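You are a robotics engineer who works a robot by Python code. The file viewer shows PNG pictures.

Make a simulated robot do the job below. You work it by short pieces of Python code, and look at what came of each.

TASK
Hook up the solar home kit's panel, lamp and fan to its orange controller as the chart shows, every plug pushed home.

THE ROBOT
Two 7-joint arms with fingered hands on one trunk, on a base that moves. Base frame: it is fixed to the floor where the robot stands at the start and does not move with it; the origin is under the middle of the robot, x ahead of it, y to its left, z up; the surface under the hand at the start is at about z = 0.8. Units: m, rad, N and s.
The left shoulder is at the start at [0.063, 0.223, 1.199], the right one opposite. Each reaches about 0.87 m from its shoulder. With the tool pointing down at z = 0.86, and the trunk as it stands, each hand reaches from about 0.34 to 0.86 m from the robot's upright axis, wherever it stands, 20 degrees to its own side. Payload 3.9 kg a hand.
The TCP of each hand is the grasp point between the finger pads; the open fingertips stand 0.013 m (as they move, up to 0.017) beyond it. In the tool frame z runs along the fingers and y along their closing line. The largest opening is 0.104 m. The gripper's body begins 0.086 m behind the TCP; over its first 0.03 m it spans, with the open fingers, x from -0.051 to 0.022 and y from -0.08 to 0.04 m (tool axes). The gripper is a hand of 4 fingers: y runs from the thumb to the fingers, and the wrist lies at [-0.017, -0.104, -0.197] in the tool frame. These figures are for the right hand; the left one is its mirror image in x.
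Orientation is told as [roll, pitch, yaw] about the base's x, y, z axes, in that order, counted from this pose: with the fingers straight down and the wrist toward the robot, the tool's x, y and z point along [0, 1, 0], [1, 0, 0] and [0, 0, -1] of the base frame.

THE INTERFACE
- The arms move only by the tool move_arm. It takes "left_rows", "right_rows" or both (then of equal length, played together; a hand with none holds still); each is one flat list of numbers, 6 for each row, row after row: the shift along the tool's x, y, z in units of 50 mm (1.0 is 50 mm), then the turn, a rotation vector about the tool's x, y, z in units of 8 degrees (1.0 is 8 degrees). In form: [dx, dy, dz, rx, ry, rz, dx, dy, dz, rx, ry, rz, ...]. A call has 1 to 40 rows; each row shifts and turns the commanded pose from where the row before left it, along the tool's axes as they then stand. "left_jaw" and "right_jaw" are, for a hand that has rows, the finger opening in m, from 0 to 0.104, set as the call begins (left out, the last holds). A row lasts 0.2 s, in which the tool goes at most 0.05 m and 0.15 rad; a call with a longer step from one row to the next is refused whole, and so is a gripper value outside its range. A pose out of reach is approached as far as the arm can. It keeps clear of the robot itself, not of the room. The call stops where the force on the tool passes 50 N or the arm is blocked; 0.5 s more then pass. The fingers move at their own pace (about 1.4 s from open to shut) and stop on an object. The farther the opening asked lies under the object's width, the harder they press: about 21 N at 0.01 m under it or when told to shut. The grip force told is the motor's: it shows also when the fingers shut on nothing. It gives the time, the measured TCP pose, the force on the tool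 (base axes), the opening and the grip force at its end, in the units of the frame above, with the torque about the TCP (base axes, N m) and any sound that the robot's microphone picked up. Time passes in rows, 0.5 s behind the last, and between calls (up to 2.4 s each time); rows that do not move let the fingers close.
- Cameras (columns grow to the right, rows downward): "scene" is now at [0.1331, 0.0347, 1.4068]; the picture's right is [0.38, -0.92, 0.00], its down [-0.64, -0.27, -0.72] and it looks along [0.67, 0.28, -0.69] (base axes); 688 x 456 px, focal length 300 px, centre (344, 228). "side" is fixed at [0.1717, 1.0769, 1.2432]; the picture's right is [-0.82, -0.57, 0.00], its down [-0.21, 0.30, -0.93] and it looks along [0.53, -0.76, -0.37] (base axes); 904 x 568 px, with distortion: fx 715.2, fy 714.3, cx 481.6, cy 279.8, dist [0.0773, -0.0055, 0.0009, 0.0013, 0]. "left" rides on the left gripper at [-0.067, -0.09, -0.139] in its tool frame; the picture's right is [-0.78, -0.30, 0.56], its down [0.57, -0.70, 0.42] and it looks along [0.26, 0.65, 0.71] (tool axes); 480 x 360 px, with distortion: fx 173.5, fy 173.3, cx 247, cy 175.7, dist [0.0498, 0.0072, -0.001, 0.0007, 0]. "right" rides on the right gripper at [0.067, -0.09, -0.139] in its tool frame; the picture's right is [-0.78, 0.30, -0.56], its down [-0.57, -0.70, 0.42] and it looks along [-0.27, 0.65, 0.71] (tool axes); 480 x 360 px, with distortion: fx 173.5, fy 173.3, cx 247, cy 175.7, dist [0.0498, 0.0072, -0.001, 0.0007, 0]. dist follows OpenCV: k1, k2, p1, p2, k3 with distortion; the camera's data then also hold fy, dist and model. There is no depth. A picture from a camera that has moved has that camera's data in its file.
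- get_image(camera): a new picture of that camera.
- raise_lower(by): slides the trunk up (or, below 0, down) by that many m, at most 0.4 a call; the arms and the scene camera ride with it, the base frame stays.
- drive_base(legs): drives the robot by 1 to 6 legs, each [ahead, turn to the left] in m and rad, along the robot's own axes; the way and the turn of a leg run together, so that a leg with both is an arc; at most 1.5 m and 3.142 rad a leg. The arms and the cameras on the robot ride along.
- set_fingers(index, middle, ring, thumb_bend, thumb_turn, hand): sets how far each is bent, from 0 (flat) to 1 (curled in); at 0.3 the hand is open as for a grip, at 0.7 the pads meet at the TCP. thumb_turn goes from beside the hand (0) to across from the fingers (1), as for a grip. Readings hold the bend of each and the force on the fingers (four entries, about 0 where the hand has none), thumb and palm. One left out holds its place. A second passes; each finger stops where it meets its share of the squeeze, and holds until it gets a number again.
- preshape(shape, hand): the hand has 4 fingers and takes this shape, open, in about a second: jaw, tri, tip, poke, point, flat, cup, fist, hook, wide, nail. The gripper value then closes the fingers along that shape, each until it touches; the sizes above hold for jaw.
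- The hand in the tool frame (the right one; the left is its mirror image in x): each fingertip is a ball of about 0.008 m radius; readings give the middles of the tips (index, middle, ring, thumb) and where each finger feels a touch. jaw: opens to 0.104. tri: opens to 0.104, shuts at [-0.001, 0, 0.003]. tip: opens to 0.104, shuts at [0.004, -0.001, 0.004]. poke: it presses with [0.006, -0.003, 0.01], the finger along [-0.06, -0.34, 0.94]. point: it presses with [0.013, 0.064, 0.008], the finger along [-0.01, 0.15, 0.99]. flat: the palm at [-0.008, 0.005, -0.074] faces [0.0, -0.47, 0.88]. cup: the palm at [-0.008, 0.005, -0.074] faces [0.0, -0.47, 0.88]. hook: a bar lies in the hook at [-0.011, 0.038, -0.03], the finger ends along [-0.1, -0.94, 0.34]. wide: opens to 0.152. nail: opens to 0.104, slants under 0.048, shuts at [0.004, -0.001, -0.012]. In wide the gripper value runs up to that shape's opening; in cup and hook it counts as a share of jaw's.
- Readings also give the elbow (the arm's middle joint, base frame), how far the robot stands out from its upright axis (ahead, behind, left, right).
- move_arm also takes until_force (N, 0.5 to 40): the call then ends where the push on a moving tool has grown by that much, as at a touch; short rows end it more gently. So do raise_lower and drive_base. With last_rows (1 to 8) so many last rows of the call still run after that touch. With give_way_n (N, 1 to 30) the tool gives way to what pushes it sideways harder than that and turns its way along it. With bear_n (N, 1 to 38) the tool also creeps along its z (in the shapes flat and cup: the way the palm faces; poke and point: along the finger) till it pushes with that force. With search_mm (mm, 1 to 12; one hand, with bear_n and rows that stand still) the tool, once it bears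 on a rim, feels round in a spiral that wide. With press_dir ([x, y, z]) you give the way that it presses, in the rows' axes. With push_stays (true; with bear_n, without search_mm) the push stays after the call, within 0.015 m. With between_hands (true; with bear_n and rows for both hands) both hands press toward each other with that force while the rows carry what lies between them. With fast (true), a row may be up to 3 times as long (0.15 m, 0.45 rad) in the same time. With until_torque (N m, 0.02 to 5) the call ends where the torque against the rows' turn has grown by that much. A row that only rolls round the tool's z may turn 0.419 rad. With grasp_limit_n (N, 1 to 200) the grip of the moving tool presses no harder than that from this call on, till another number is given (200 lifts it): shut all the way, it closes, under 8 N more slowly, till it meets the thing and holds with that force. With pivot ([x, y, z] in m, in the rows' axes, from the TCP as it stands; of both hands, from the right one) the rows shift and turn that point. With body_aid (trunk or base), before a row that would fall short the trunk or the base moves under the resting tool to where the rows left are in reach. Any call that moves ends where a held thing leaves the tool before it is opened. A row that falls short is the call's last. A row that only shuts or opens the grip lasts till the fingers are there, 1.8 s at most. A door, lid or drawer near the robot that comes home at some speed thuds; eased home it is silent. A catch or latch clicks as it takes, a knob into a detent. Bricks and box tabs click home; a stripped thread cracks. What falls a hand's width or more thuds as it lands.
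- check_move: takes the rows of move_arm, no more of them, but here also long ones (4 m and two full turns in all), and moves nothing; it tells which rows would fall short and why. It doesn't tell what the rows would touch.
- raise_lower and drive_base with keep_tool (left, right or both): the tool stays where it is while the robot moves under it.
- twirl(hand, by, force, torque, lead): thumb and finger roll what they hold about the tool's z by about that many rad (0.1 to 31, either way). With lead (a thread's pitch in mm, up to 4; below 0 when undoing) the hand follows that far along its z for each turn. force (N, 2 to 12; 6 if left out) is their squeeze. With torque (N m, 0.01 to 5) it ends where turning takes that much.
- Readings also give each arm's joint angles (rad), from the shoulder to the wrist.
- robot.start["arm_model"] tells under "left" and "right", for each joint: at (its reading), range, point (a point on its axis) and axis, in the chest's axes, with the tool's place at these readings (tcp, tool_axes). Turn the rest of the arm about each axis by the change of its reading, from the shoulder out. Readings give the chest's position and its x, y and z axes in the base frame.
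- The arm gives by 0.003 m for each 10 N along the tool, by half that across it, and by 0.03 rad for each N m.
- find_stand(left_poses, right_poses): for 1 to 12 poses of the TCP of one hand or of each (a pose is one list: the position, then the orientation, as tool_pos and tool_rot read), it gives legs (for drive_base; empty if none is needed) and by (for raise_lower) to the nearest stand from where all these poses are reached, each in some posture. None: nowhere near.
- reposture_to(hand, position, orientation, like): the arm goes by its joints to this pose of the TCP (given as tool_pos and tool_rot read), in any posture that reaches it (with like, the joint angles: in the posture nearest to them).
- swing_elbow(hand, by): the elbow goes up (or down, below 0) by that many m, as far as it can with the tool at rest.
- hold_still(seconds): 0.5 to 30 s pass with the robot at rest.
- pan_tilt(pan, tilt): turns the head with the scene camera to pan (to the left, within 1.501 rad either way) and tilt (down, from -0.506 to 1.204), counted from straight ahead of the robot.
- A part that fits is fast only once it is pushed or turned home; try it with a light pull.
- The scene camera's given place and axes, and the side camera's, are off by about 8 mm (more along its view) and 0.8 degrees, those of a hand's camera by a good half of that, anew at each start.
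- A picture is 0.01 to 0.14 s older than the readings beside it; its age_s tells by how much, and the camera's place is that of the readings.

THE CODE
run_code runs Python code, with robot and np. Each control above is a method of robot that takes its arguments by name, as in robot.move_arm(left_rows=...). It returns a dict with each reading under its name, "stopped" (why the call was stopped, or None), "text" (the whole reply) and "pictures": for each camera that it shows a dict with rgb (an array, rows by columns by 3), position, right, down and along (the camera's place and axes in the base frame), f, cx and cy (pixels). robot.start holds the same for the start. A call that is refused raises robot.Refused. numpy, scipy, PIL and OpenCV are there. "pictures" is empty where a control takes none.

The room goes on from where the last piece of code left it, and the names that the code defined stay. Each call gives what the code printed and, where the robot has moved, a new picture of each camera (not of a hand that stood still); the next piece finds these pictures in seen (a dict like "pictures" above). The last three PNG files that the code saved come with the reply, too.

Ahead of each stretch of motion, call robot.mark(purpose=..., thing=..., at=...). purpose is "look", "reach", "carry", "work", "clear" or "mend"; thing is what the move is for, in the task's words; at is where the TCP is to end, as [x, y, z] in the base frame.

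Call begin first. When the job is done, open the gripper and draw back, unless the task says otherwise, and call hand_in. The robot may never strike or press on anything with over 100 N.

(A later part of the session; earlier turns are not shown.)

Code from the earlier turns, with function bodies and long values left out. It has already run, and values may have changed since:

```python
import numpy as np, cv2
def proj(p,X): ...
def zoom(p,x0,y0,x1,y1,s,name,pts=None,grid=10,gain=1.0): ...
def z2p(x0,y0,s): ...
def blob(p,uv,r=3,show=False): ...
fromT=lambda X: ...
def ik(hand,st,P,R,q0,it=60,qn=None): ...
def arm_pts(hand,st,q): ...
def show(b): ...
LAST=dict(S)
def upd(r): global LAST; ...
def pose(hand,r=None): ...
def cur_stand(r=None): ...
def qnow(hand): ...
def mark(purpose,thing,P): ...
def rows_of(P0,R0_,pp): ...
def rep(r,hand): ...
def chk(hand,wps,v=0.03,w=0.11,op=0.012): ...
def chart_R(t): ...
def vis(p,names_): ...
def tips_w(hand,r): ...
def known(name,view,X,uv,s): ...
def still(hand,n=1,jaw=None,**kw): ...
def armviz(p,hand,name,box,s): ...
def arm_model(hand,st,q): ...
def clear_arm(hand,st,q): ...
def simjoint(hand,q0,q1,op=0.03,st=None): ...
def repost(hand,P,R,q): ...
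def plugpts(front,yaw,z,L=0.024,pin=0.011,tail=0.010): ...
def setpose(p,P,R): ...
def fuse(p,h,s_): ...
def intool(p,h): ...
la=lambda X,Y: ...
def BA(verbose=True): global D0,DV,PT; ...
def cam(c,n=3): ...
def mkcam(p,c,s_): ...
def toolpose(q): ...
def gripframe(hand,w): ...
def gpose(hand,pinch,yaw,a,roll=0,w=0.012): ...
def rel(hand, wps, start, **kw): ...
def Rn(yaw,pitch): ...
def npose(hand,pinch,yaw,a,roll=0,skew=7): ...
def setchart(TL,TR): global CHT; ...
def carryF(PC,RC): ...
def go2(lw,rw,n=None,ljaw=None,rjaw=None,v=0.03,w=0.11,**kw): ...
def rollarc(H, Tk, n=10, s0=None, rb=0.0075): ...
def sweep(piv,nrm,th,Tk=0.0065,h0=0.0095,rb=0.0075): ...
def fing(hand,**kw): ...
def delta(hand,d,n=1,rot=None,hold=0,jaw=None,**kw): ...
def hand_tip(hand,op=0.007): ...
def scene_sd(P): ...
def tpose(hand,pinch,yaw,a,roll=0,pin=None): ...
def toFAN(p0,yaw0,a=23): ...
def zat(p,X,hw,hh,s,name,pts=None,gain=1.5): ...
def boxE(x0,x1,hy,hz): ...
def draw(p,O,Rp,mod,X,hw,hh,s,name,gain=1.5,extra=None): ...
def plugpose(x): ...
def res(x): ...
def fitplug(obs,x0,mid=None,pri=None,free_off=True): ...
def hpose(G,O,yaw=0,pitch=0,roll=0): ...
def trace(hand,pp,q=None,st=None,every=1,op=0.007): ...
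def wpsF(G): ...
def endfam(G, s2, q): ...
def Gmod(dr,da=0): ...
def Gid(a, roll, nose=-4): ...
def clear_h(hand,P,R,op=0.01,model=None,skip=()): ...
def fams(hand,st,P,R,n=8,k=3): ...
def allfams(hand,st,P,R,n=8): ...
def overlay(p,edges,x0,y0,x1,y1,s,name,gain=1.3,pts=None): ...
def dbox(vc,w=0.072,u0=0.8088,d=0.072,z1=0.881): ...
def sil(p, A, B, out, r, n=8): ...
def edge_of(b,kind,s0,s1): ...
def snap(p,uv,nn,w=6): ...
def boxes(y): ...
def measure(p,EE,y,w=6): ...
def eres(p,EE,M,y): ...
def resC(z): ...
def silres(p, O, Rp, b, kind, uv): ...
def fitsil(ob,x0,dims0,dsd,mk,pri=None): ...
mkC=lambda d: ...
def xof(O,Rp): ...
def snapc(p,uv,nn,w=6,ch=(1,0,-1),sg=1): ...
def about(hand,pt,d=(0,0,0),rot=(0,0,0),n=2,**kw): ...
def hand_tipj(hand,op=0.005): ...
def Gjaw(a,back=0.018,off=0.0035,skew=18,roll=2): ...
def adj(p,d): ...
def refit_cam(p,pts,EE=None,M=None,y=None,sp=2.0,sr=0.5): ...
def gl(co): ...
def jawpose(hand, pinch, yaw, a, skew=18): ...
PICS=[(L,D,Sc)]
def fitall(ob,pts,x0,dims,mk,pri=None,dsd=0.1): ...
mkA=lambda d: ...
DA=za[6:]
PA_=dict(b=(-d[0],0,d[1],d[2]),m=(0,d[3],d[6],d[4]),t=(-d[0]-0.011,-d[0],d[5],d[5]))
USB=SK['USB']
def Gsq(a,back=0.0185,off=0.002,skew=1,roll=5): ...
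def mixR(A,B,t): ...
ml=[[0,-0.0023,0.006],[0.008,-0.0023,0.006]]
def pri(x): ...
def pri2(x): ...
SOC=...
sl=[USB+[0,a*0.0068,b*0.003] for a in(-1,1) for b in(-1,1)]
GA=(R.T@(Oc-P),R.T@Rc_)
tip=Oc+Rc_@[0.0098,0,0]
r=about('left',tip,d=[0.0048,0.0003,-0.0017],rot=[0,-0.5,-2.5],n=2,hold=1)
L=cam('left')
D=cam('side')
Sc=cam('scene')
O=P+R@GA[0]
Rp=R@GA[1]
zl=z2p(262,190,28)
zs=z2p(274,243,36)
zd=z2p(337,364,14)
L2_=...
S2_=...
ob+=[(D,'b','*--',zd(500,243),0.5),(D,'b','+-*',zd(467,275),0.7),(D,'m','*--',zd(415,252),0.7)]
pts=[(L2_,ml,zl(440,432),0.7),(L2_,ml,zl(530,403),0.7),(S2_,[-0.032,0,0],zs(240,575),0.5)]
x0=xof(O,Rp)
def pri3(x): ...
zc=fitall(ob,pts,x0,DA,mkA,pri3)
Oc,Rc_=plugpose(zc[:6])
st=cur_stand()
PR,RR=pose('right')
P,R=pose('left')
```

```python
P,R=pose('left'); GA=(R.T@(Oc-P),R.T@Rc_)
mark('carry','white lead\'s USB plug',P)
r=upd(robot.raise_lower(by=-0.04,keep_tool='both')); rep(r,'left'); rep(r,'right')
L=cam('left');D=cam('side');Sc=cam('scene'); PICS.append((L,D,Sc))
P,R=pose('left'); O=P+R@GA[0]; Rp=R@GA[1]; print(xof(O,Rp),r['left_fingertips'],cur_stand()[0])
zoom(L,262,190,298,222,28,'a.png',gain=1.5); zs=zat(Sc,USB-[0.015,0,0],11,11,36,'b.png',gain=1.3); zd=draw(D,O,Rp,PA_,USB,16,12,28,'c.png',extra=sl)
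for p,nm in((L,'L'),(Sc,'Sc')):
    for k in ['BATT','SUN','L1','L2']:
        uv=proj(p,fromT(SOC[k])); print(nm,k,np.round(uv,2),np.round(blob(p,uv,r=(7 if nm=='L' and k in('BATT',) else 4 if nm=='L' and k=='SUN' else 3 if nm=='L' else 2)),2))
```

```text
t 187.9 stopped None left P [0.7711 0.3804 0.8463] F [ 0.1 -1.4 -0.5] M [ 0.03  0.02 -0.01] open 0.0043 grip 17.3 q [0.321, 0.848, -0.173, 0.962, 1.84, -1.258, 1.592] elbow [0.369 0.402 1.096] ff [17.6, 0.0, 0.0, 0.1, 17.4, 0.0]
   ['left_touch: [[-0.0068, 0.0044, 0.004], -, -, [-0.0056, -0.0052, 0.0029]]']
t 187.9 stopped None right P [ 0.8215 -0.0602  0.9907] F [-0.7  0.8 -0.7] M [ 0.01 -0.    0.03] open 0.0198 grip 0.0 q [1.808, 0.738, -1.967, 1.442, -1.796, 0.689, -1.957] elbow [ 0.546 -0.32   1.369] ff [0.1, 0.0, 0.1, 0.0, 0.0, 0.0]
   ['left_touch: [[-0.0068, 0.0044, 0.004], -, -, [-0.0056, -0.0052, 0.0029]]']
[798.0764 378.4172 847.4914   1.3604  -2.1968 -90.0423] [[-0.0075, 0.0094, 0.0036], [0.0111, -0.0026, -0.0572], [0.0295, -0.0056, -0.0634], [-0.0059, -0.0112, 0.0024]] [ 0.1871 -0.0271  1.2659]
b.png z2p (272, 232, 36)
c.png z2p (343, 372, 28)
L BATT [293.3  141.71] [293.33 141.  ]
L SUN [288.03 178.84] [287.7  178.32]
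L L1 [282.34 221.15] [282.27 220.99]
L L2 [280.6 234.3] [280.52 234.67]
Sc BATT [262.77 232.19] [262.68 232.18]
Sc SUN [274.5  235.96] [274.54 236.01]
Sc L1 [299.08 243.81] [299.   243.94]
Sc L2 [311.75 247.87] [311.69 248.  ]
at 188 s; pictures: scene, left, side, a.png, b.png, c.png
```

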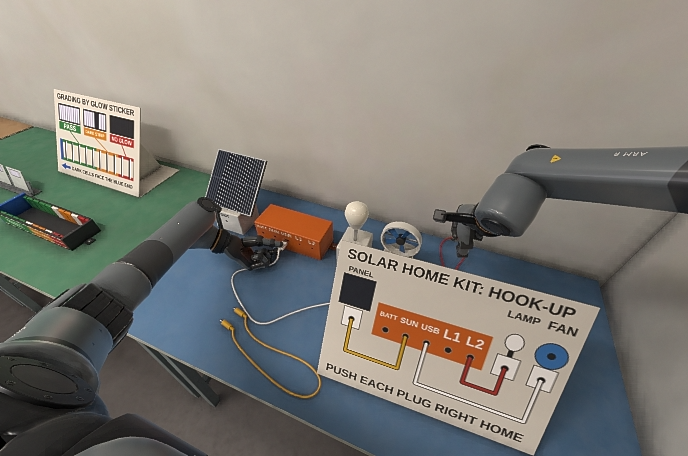

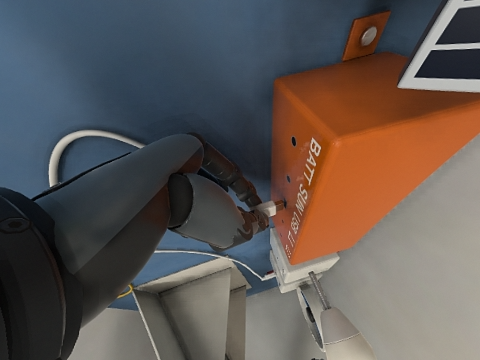

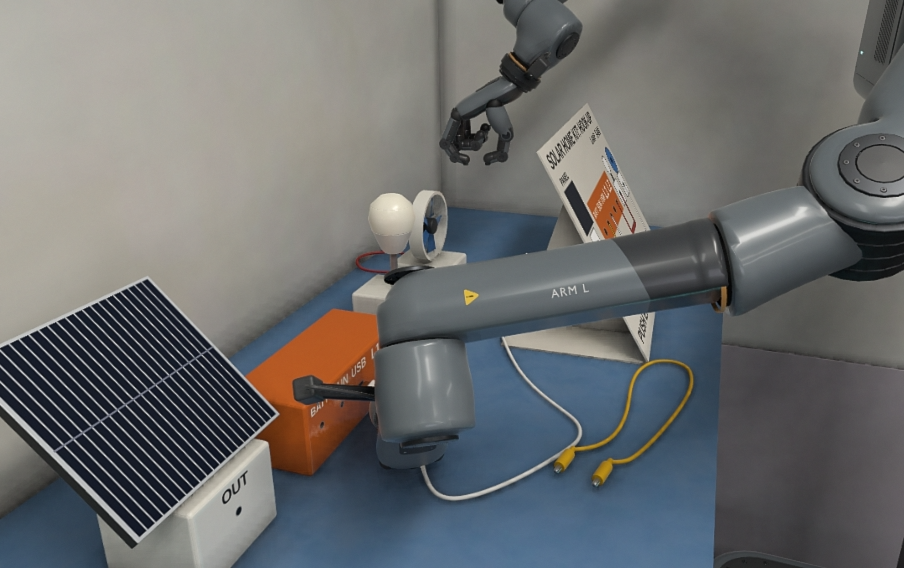

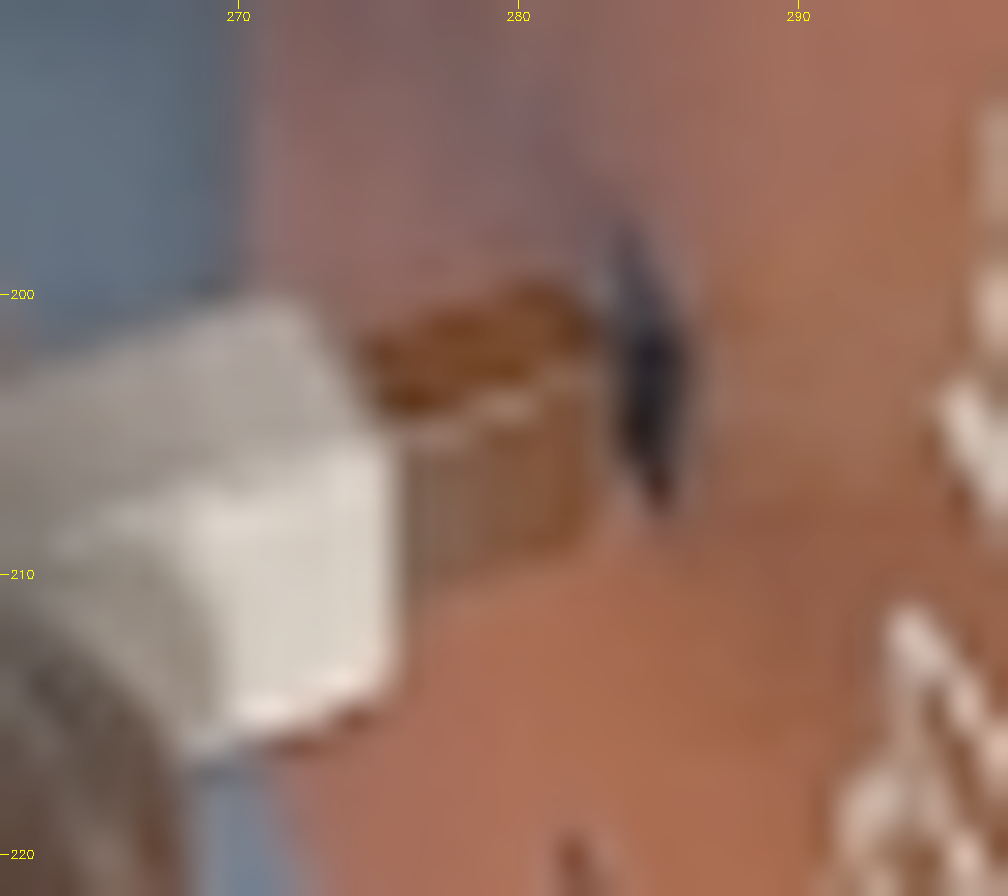

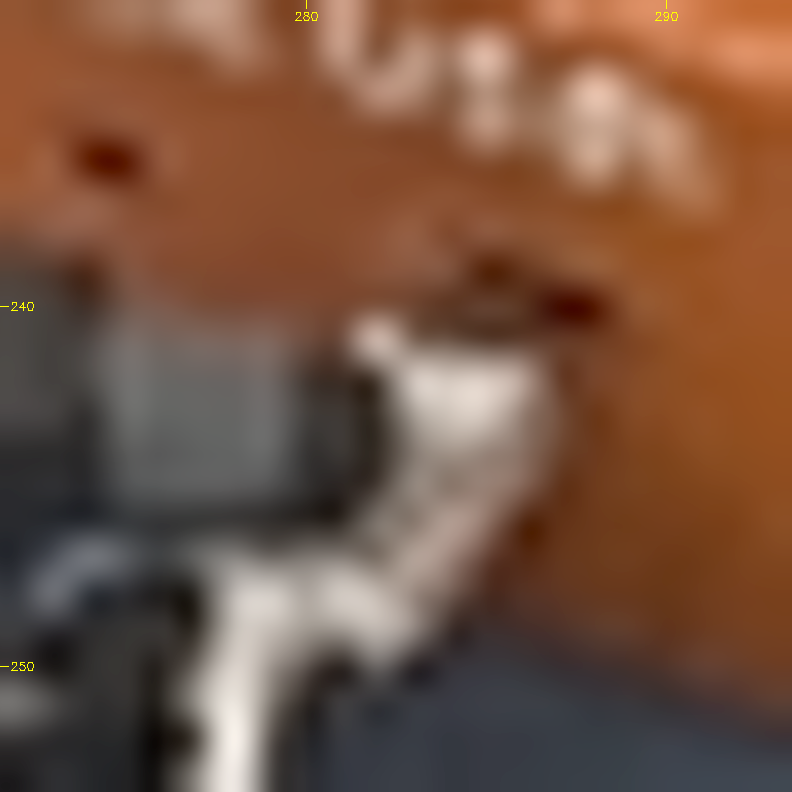

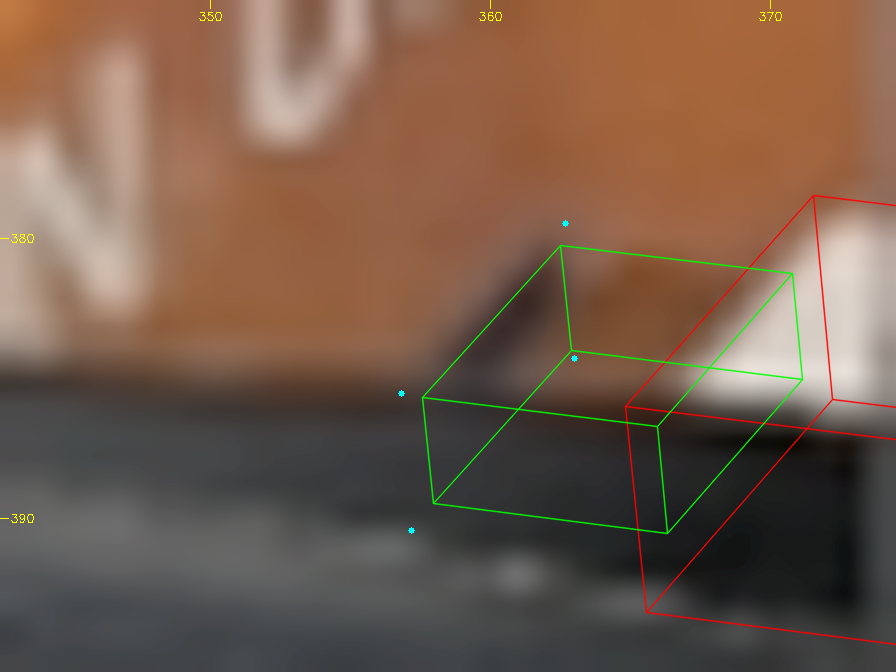

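```python
zl=z2p(262,190,28); zs=z2p(272,232,36); zd=z2p(343,372,28)
L2_=refit_cam(L,[(SOC['BATT'],(293.33,141.),0.3),(SOC['SUN'],(287.7,178.32),0.3),(USB,zl(648,378),0.3),(SOC['L1'],(282.1,220.9),0.3),(SOC['L2'],(280.4,234.2),0.4)])
S2_=refit_cam(Sc,[(SOC['BATT'],(262.68,232.18),0.3),(SOC['SUN'],(274.54,236.01),0.3),(SOC['L1'],(299.,243.94),0.3),(SOC['L2'],(311.69,248.),0.3)],sp=0.7,sr=0.1)
ob=[(L2_,'b','*++',zl(*u),1) for u in[(60,352),(160,325),(260,297)]]+[(L2_,'b','+*+',zl(*u),0.7) for u in[(335,350),(365,400)]]+[(L2_,'b','+-*',zl(*u),1) for u in[(402,520),(400,640)]]+[(L2_,'b','*--',zl(*u),1) for u in[(260,738),(350,708)]]
ob+=[(L2_,'m','*++',zl(*u),0.7) for u in[(400,328),(500,293)]]+[(L2_,'m','*--',zl(*u),0.7) for u in[(440,600),(530,568)]]
ob+=[(S2_,'b','+-*',zs(*u),0.7) for u in[(385,322),(510,352)]]+[(S2_,'b','*+-',zs(*u),0.5) for u in[(520,500),(445,600)]]+[(S2_,'b','-+*',zs(365,665),0.5),(S2_,'b','*-+',zs(352,335),0.4)]
ob+=[(D,'b','*--',zd(850,212),0.7),(D,'b','+-*',zd(750,290),0.7),(D,'m','*--',zd(680,250),0.5)]
pts=[(L2_,ml,zl(440,432),0.7),(L2_,ml,zl(530,403),0.7),(S2_,[-0.032,0,0],zs(248,620),0.5)]
x0=xof(O,Rp)
zc=fitall(ob,pts,x0,DA,mkA,pri3); Oc,Rc_=plugpose(zc[:6]); print('tip-USB',(Oc+Rc_@[0.0098,0,0]-USB)*1000)
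```

```text
cam adj [-0.2  -0.46  0.39  0.04 -0.    0.08] rms 0.37
cam adj [ 0.04 -0.01  0.03 -0.   -0.01 -0.  ] rms 0.15
[797.8 378.1 847.3   1.4  -2.  -90.3  25.8   4.5   8.3   9.8   6.    3.2   2.3] 
sd [0.3 0.8 0.4 1.3 1.2 1.2] 
res [ 0.2  0.  -0.2 -0.2 -0.1  0.   0.  -0.1 -0.  -0.   0.   0.  -0.   0.2  0.3  0.1  0.1  0.1 -0.1 -0.   0.1  0.2  0.   0.  -0.  -0.   0.   0.   0.  -0.  -0.
 -0.   0.5  0.   0.  -0. ]
tip-USB [-1.6522  1.5485  1.2374]
at 188 s; pictures: none, as the robot has not moved
```

```python
P,R=pose('left'); GA=(R.T@(Oc-P),R.T@Rc_)
mark('work','white lead\'s USB plug',P+[0.0115,-0.0012,-0.0011])
pp=[(P+[0.0003,-0.0012,-0.0011],R)]+[(P+[0.0003+0.0015*i,-0.0012,-0.0011],R) for i in range(1,9)]
r=upd(robot.move_arm(left_rows=rows_of(P,R,pp),until_force=5)); rep(r,'left')
def look_usb():
    global L,D,Sc,P,R,O,Rp
    L=cam('left');D=cam('side');Sc=cam('scene'); PICS.append((L,D,Sc))
    P,R=pose('left'); O=P+R@GA[0]; Rp=R@GA[1]; print(xof(O,Rp),LAST['left_fingertips'])
    zoom(L,250,186,298,222,20,'a.png',gain=1.5); zat(Sc,USB-[0.015,0,0],11,11,30,'b.png',gain=1.3); draw(D,O,Rp,PA_,USB,20,14,22,'c.png',extra=sl)
look_usb()
```

```text
t 190.0 stopped stopped in row 8 (left hand): the force on the tool changed by as much as was asked; the commanded pose now lies on the row's line, as far along as the tool got left P [0.7757 0.3779 0.8438] F [-2.6  0.8  0.1] M [ 0.04 -0.02  0.03] open 0.0043 grip 17.4 q [0.353, 0.833, -0.178, 0.922, 1.829, -1.265, 1.58] elbow [0.379 0.397 1.096] ff [17.4, 0.1, 0.0, 0.0, 17.8, 0.0]
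   ['left_touch: [[-0.0075, 0.004, 0.003], -, -, [-0.0064, -0.0047, 0.0028]]', "left joints allow a turn about the tool's z of: [1.745, -0.175]"]
[802.4644 375.5634 844.8426   1.4134  -2.0501 -90.3286] [[-0.007, 0.0078, 0.0038], [0.0111, -0.0026, -0.0572], [0.0295, -0.0056, -0.0634], [-0.0059, -0.0112, 0.0024]]
b.png z2p (273, 232, 30)
c.png z2p (339, 370, 22)
at 190 s; pictures: scene, left, side, a.png, b.png, c.png
```

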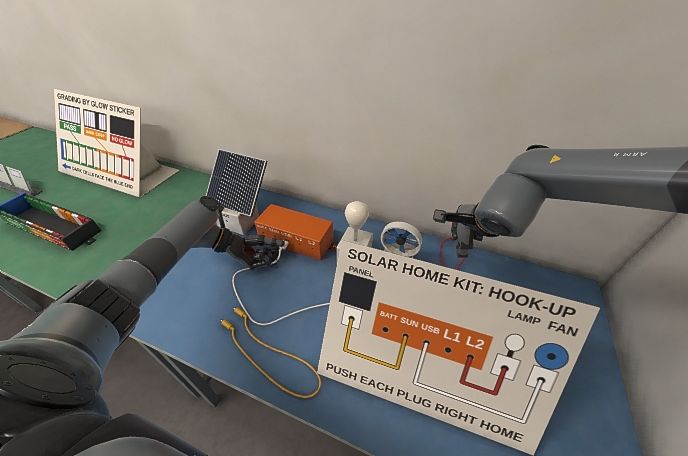

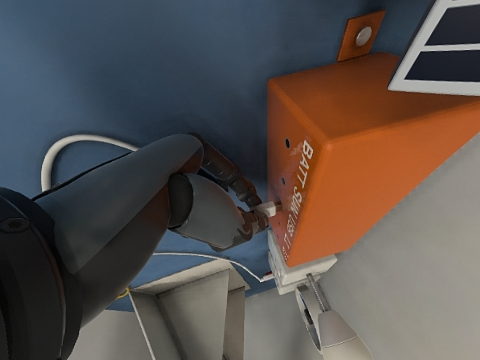

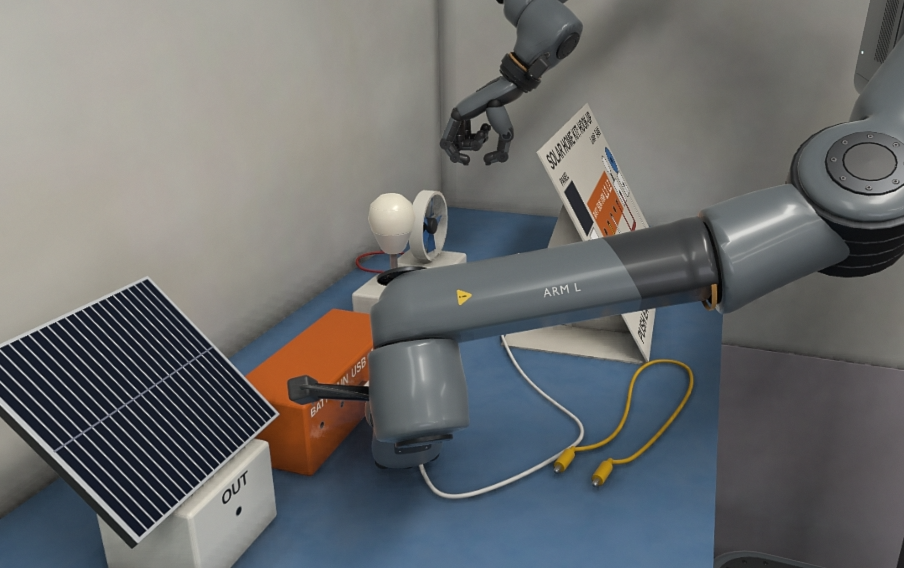

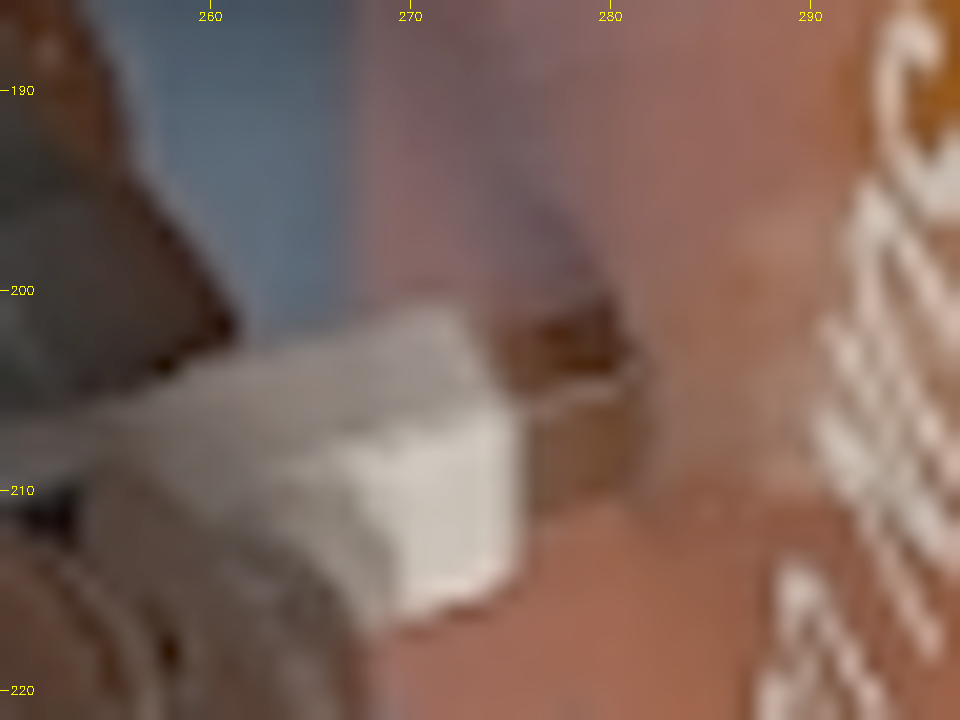

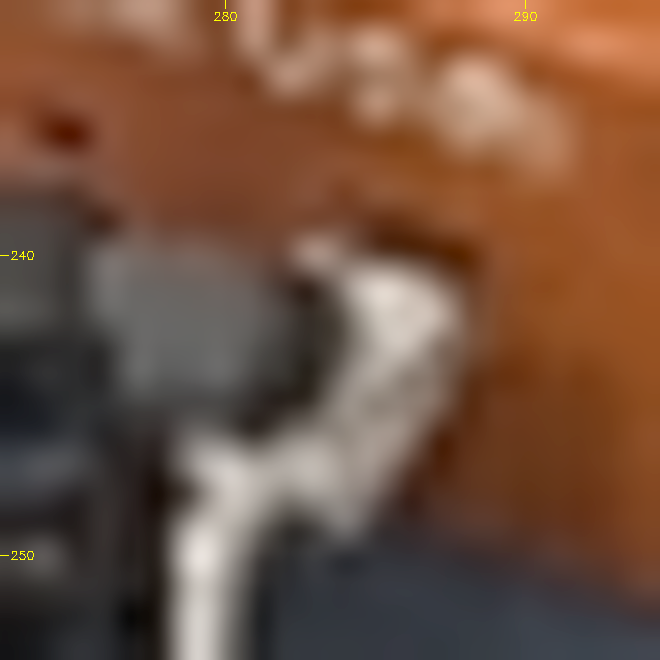

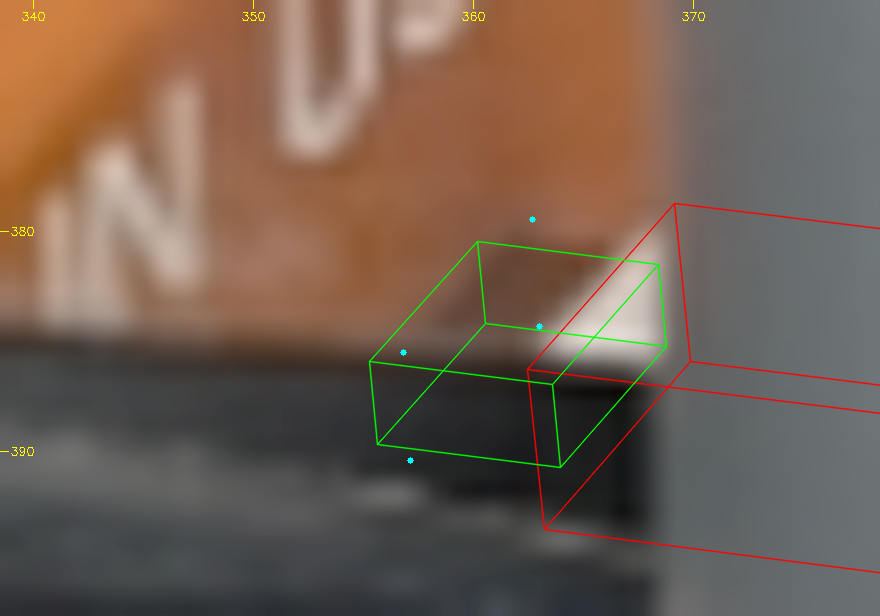

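```python
P,R=pose('left')
mark('work','white lead\'s USB plug',P+[0.007,0,0.001])
pp=[(P+[0,0.0002*min(i,2),0.0005*min(i,2)],R) for i in range(1,8)]
r=upd(robot.move_arm(left_rows=rows_of(P,R,pp),bear_n=13,press_dir=[float(x) for x in R.T@[1,0,0]])); rep(r,'left')
look_usb()
```

```text
t 191.7 stopped None left P [0.7797 0.3812 0.8442] F [-11.2   1.6  -0.4] M [ 0.   -0.03 -0.05] open 0.0043 grip 18.2 q [0.391, 0.822, -0.185, 0.866, 1.819, -1.281, 1.564] elbow [0.384 0.395 1.096] ff [18.3, 0.1, 0.0, 0.0, 18.5, 0.0]
   ['left_mean force: [-9.24, -2.02, -0.29]', 'left_touch: [[-0.007, 0.0046, 0.0044], -, -, [-0.0055, -0.0051, 0.0034]]', 'right_mean force: [-0.08, 0.06, -0.14]', "left joints allow a turn about the tool's z of: [1.745, -0.175]"]
[806.4757 378.7627 845.1811   1.2423  -2.1737 -90.2523] [[-0.007, 0.0078, 0.0038], [0.0111, -0.0026, -0.0572], [0.0295, -0.0056, -0.0634], [-0.0052, -0.01, 0.0026]]
b.png z2p (273, 232, 30)
c.png z2p (339, 370, 22)
at 192 s; pictures: scene, left, side, a.png, b.png, c.png
```

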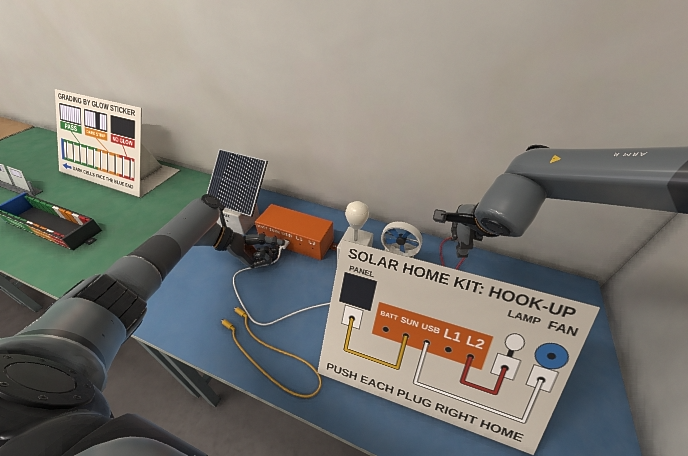

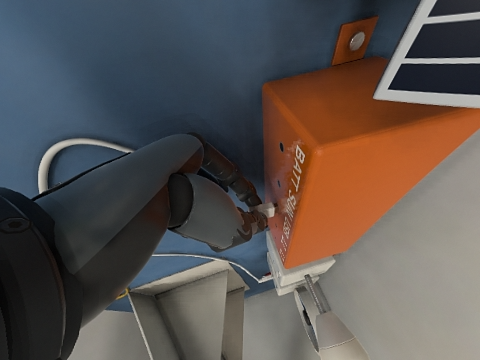

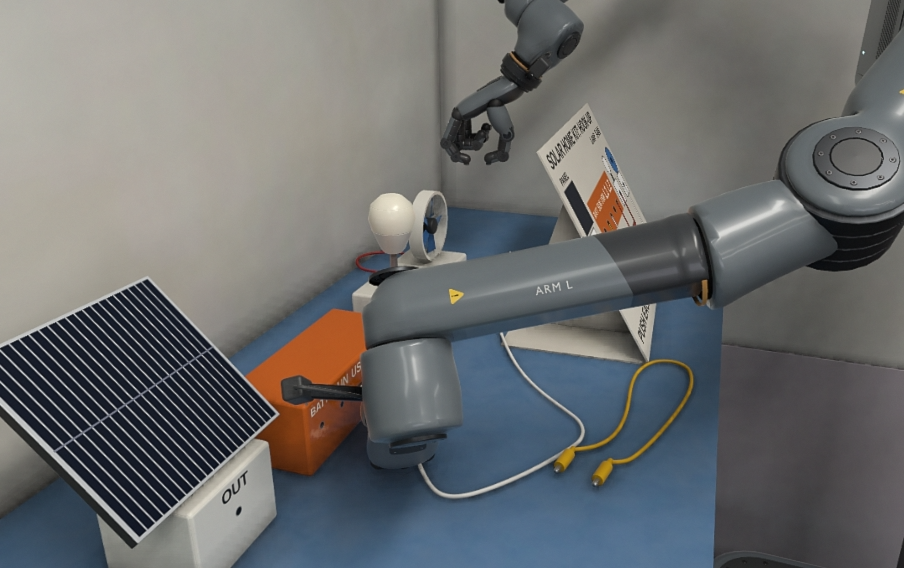

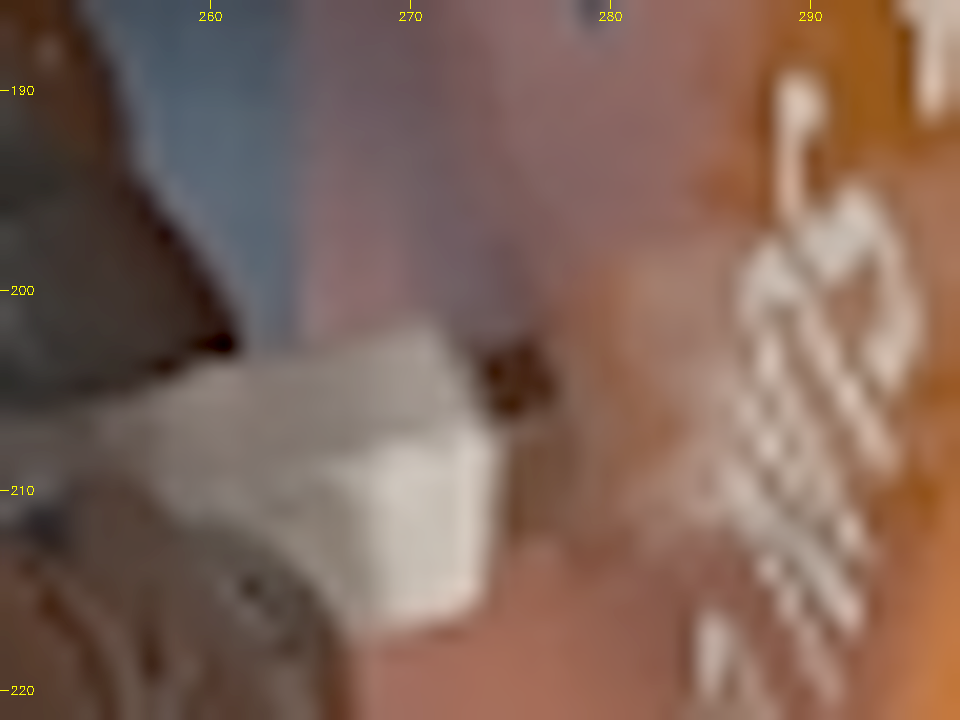

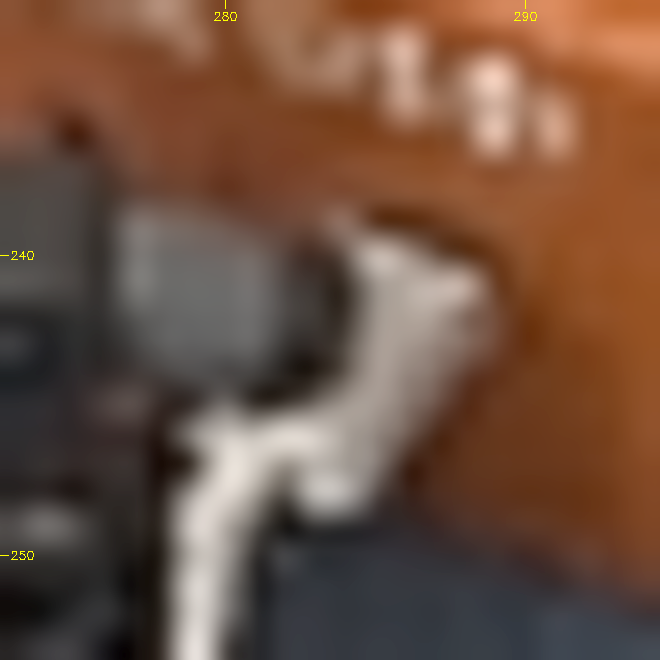

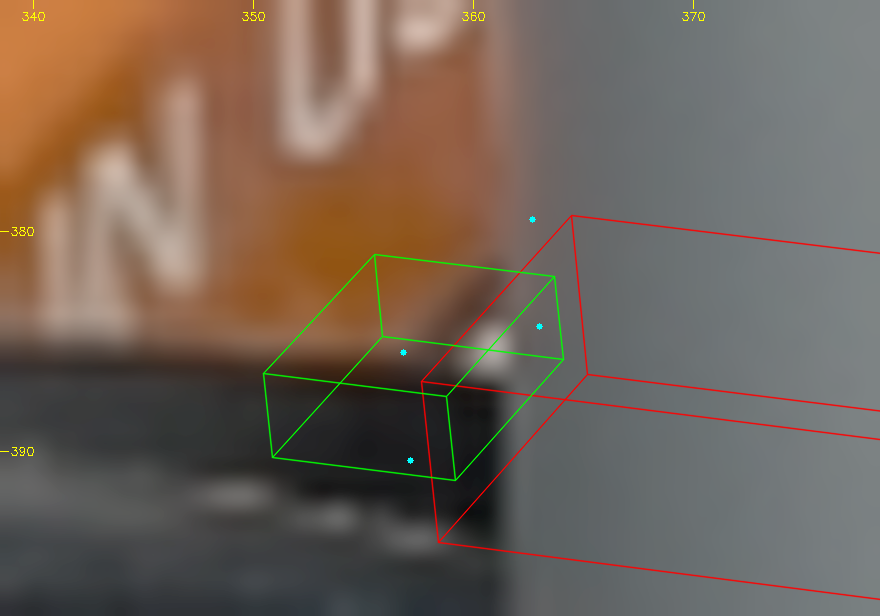

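```python
P,R=pose('left')
mark('work','white lead\'s USB plug',P+[0.004,-0.0015,0.0005])
pp=[(P+[0,-0.0007*min(i,2),0.0003*min(i,2)],R) for i in range(1,8)]
r=upd(robot.move_arm(left_rows=rows_of(P,R,pp),bear_n=15,press_dir=[float(x) for x in R.T@[1,0,0]])); rep(r,'left')
look_usb()
```

```text
t 193.4 stopped None left P [0.783  0.3799 0.8443] F [-14.6   1.6  -1.8] M [0.01 0.07 0.  ] open 0.0043 grip 19.3 q [0.415, 0.813, -0.19, 0.84, 1.812, -1.286, 1.56] elbow [0.394 0.392 1.096] ff [19.4, 0.1, 0.0, 0.0, 18.2, 0.0]
   ['left_mean force: [-11.34, -2.18, -0.86]', 'left_touch: [[-0.0066, 0.0034, 0.0046], -, -, [-0.0052, -0.0046, 0.0031]]', 'right_mean force: [0.23, -0.18, -0.04]', "left joints allow a turn about the tool's z of: [1.745, -0.175]", 'heard: snap']
[809.7404 377.4142 845.1513   1.1264  -2.4573 -90.2963] [[-0.0065, 0.0088, 0.0043], [0.0111, -0.0026, -0.0572], [0.0295, -0.0056, -0.0634], [-0.0052, -0.01, 0.0026]]
b.png z2p (273, 232, 30)
c.png z2p (339, 370, 22)
at 193 s; pictures: scene, left, side, a.png, b.png, c.png
```

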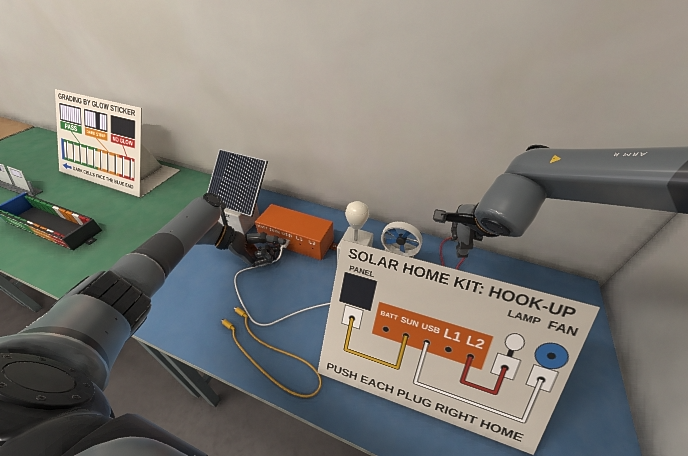

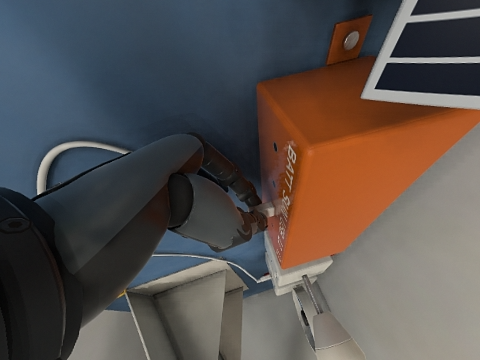

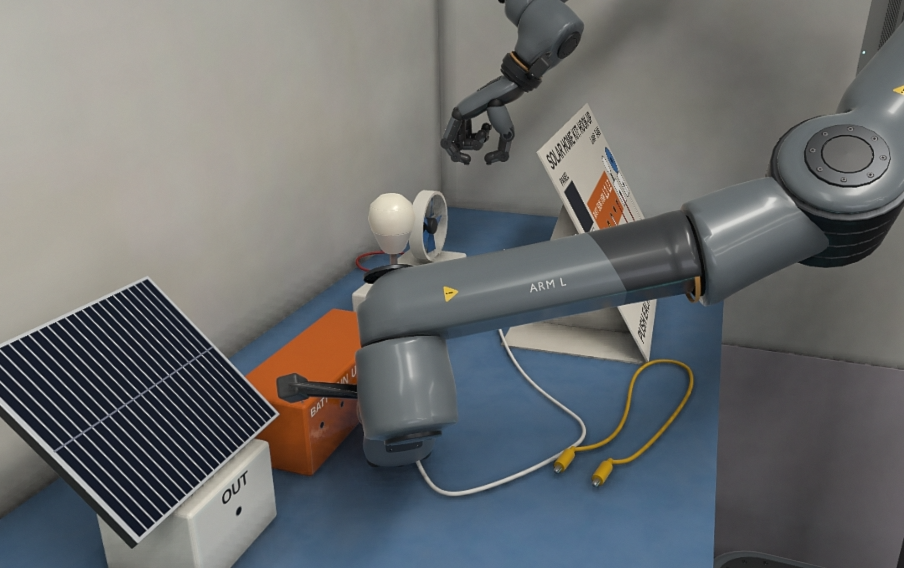

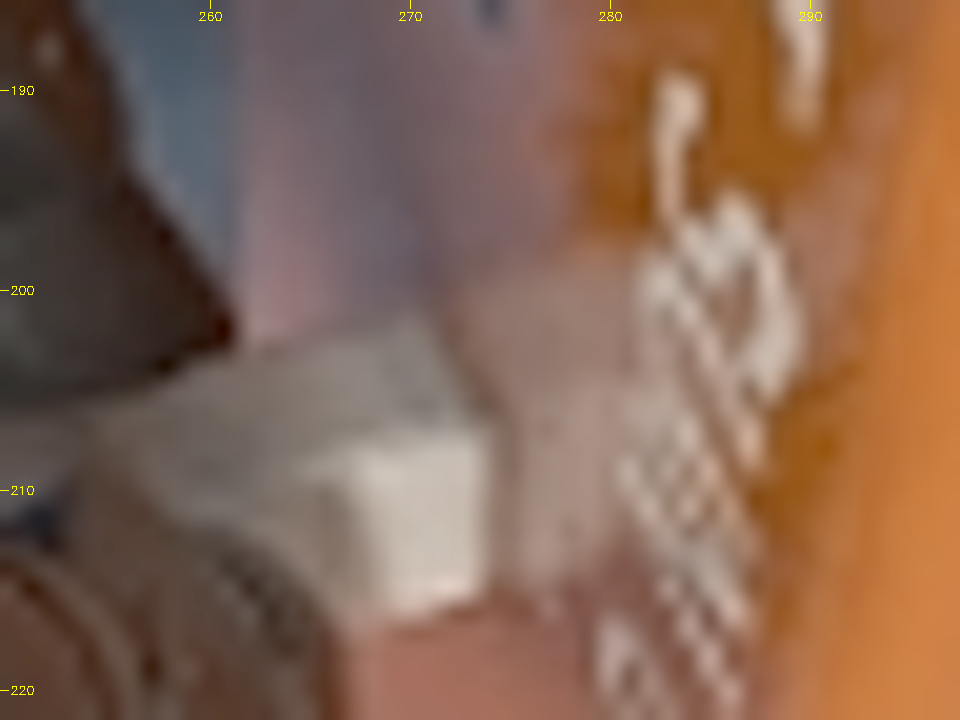

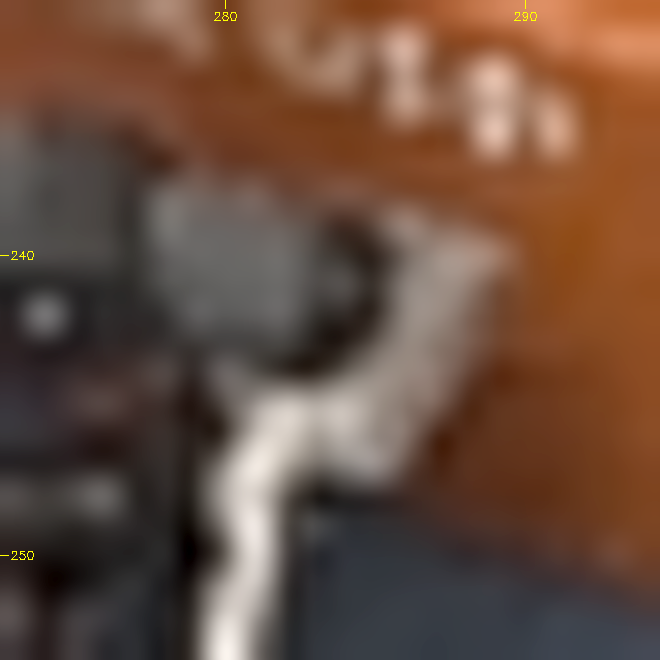

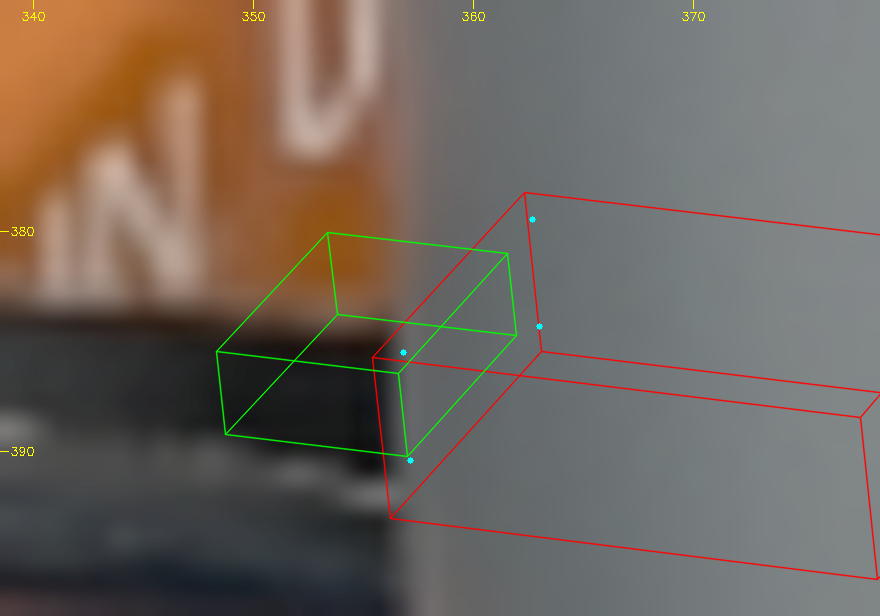

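```python
P,R=pose('left')
mark('work','white lead\'s USB plug',P-[0.002,0,0])
r=still('left',5,bear_n=2.5,press_dir=[float(x) for x in R.T@[-1,0,0]])
look_usb()
```

```text
t 194.7 stopped None left P [0.7807 0.3782 0.8476] F [ 4.7  0.5 -1.9] M [0.01 0.01 0.03] open 0.0044 grip 16.3 q [0.351, 0.834, -0.175, 0.934, 1.822, -1.26, 1.593] elbow [0.378 0.4   1.094] ff [17.6, 0.0, 0.1, 0.0, 16.3, 0.1]
   ['left_mean force: [-0.56, 1.84, -1.28]', 'left_touch: [[-0.0083, 0.0044, 0.004], -, -, [-0.0071, -0.0058, 0.0035]]', 'right_mean force: [0.15, -0.15, -0.03]', "left joints allow a turn about the tool's z of: [1.745, -0.175]"]
[807.4942 376.0618 848.6545   1.7021  -2.0075 -90.174 ] [[-0.0065, 0.0088, 0.0043], [0.0111, -0.0026, -0.0572], [0.0295, -0.0056, -0.0634], [-0.0075, -0.0113, 0.0032]]
b.png z2p (272, 232, 30)
c.png z2p (339, 370, 22)
at 195 s; pictures: scene, right, side, a.png, b.png, c.png
```

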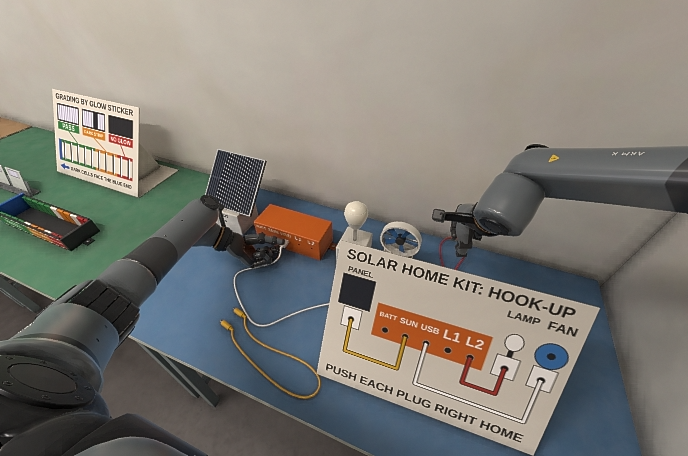

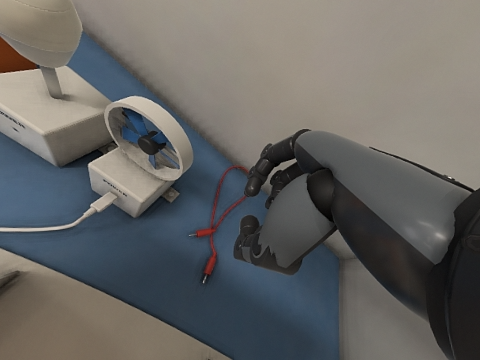

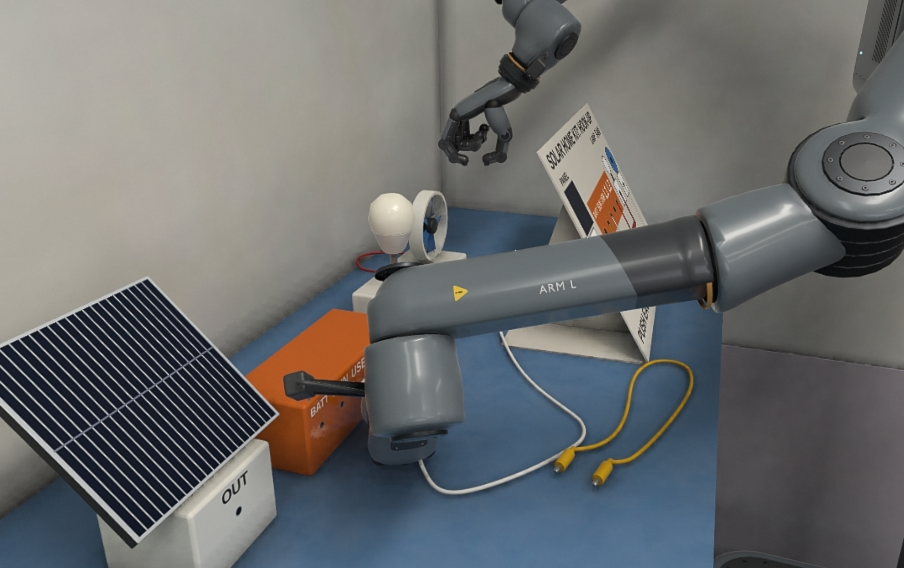

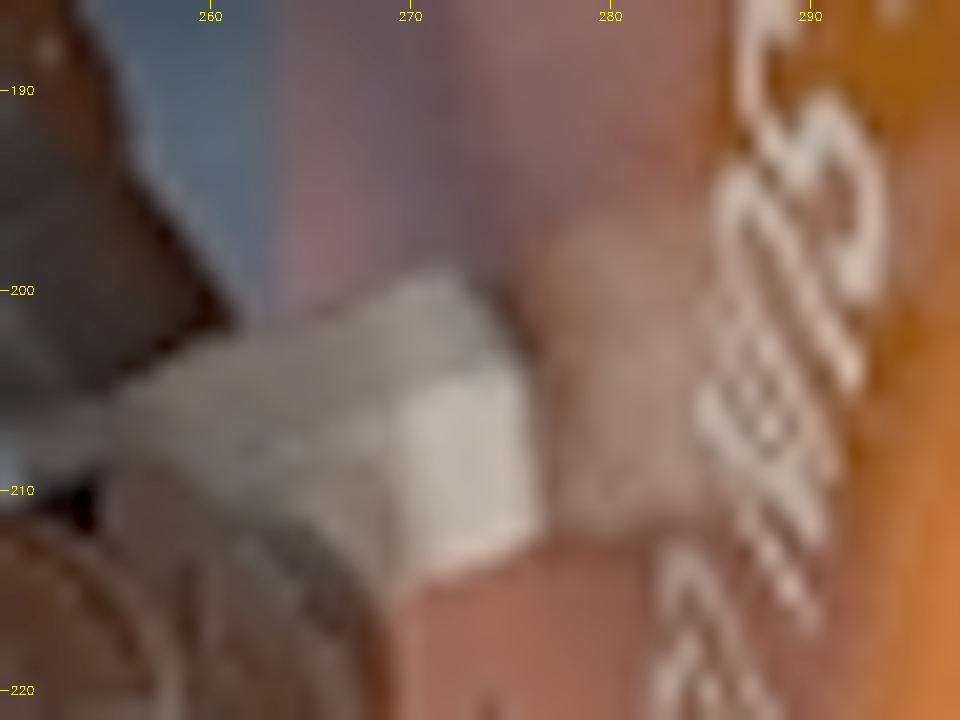

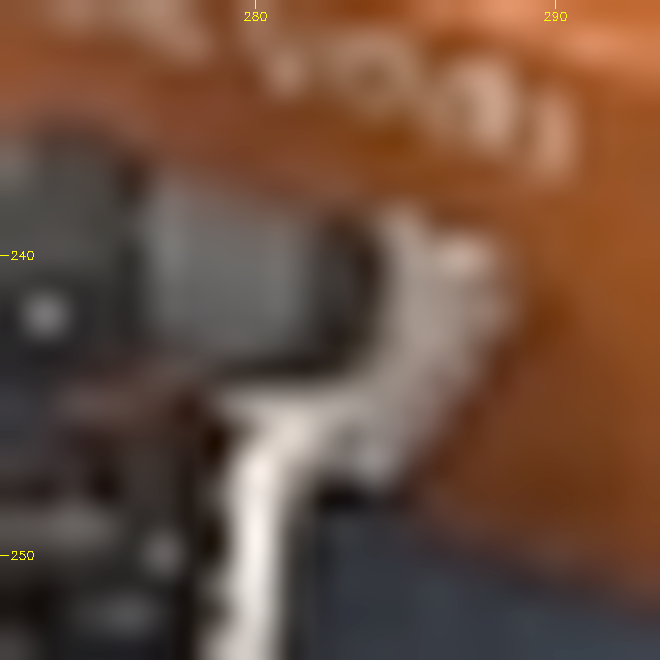

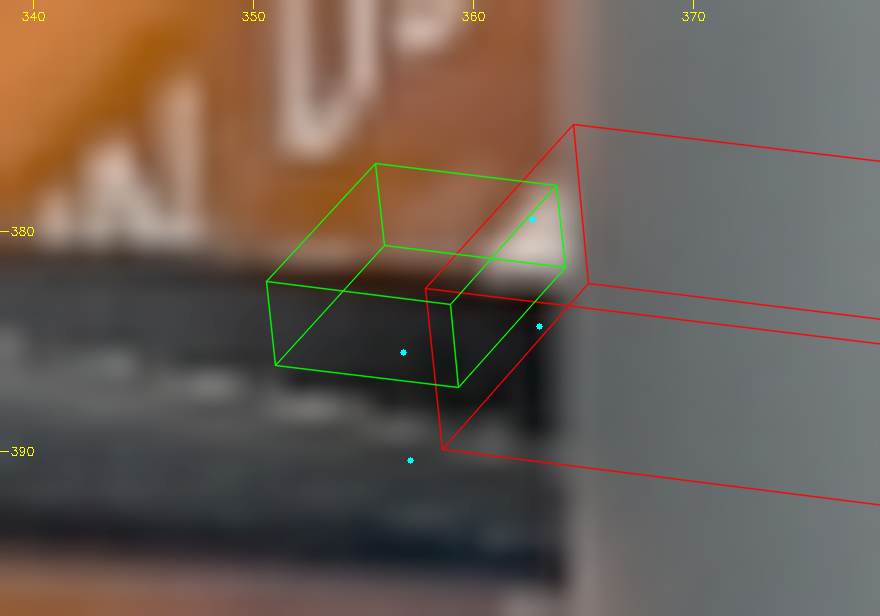

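```python
print([k for k in LAST.keys()])
print({k:LAST[k] for k in LAST if 'stand' in k or 'base' in k or 'out' in k})
Rr=cam('right')
zoom(Rr,175,150,265,295,7,'a.png',gain=1.5);
```

```text
['stopped', 'text', 'time_s', 'left_tool_pos', 'left_tool_rot', 'left_contact_force', 'left_moment', 'left_opening', 'left_gripper_force', 'left_shape', 'left_bend', 'left_finger forces', 'left_fingertips', 'left_joint angles', 'left_elbow', 'right_tool_pos', 'right_tool_rot', 'right_contact_force', 'right_moment', 'right_opening', 'right_gripper_force', 'right_shape', 'right_bend', 'right_finger forces', 'right_fingertips', 'right_joint angles', 'right_elbow', 'trunk travel left (down, up)', 'robot x, y, heading', 'stands out', 'chest position', 'chest axes', 'head pan, tilt', 'pictures', 'arm_model', "left joints allow a turn about the tool's z of", 'left_mean force', 'left_touch', 'right_mean force', "right joints allow a turn about the tool's z of", 'right_touch', 'stopped in row 8 (right hand)', 'stopped in row 4 (right hand)', 'heard', 'stopped in row 7 (right hand)', 'stopped in row 8 (left hand)', 'stopped in row 10 (left hand)', 'stopped in row 3 (left hand)', 'stopped in row 7 (left hand)', 'stopped in row 4 (left hand)']
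{'stands out': [0.695, 0.242, 0.626, 0.371], "left joints allow a turn about the tool's z of": [1.745, -0.175], "right joints allow a turn about the tool's z of": [1.745, -0.349]}
at 195 s; pictures: a.png
```

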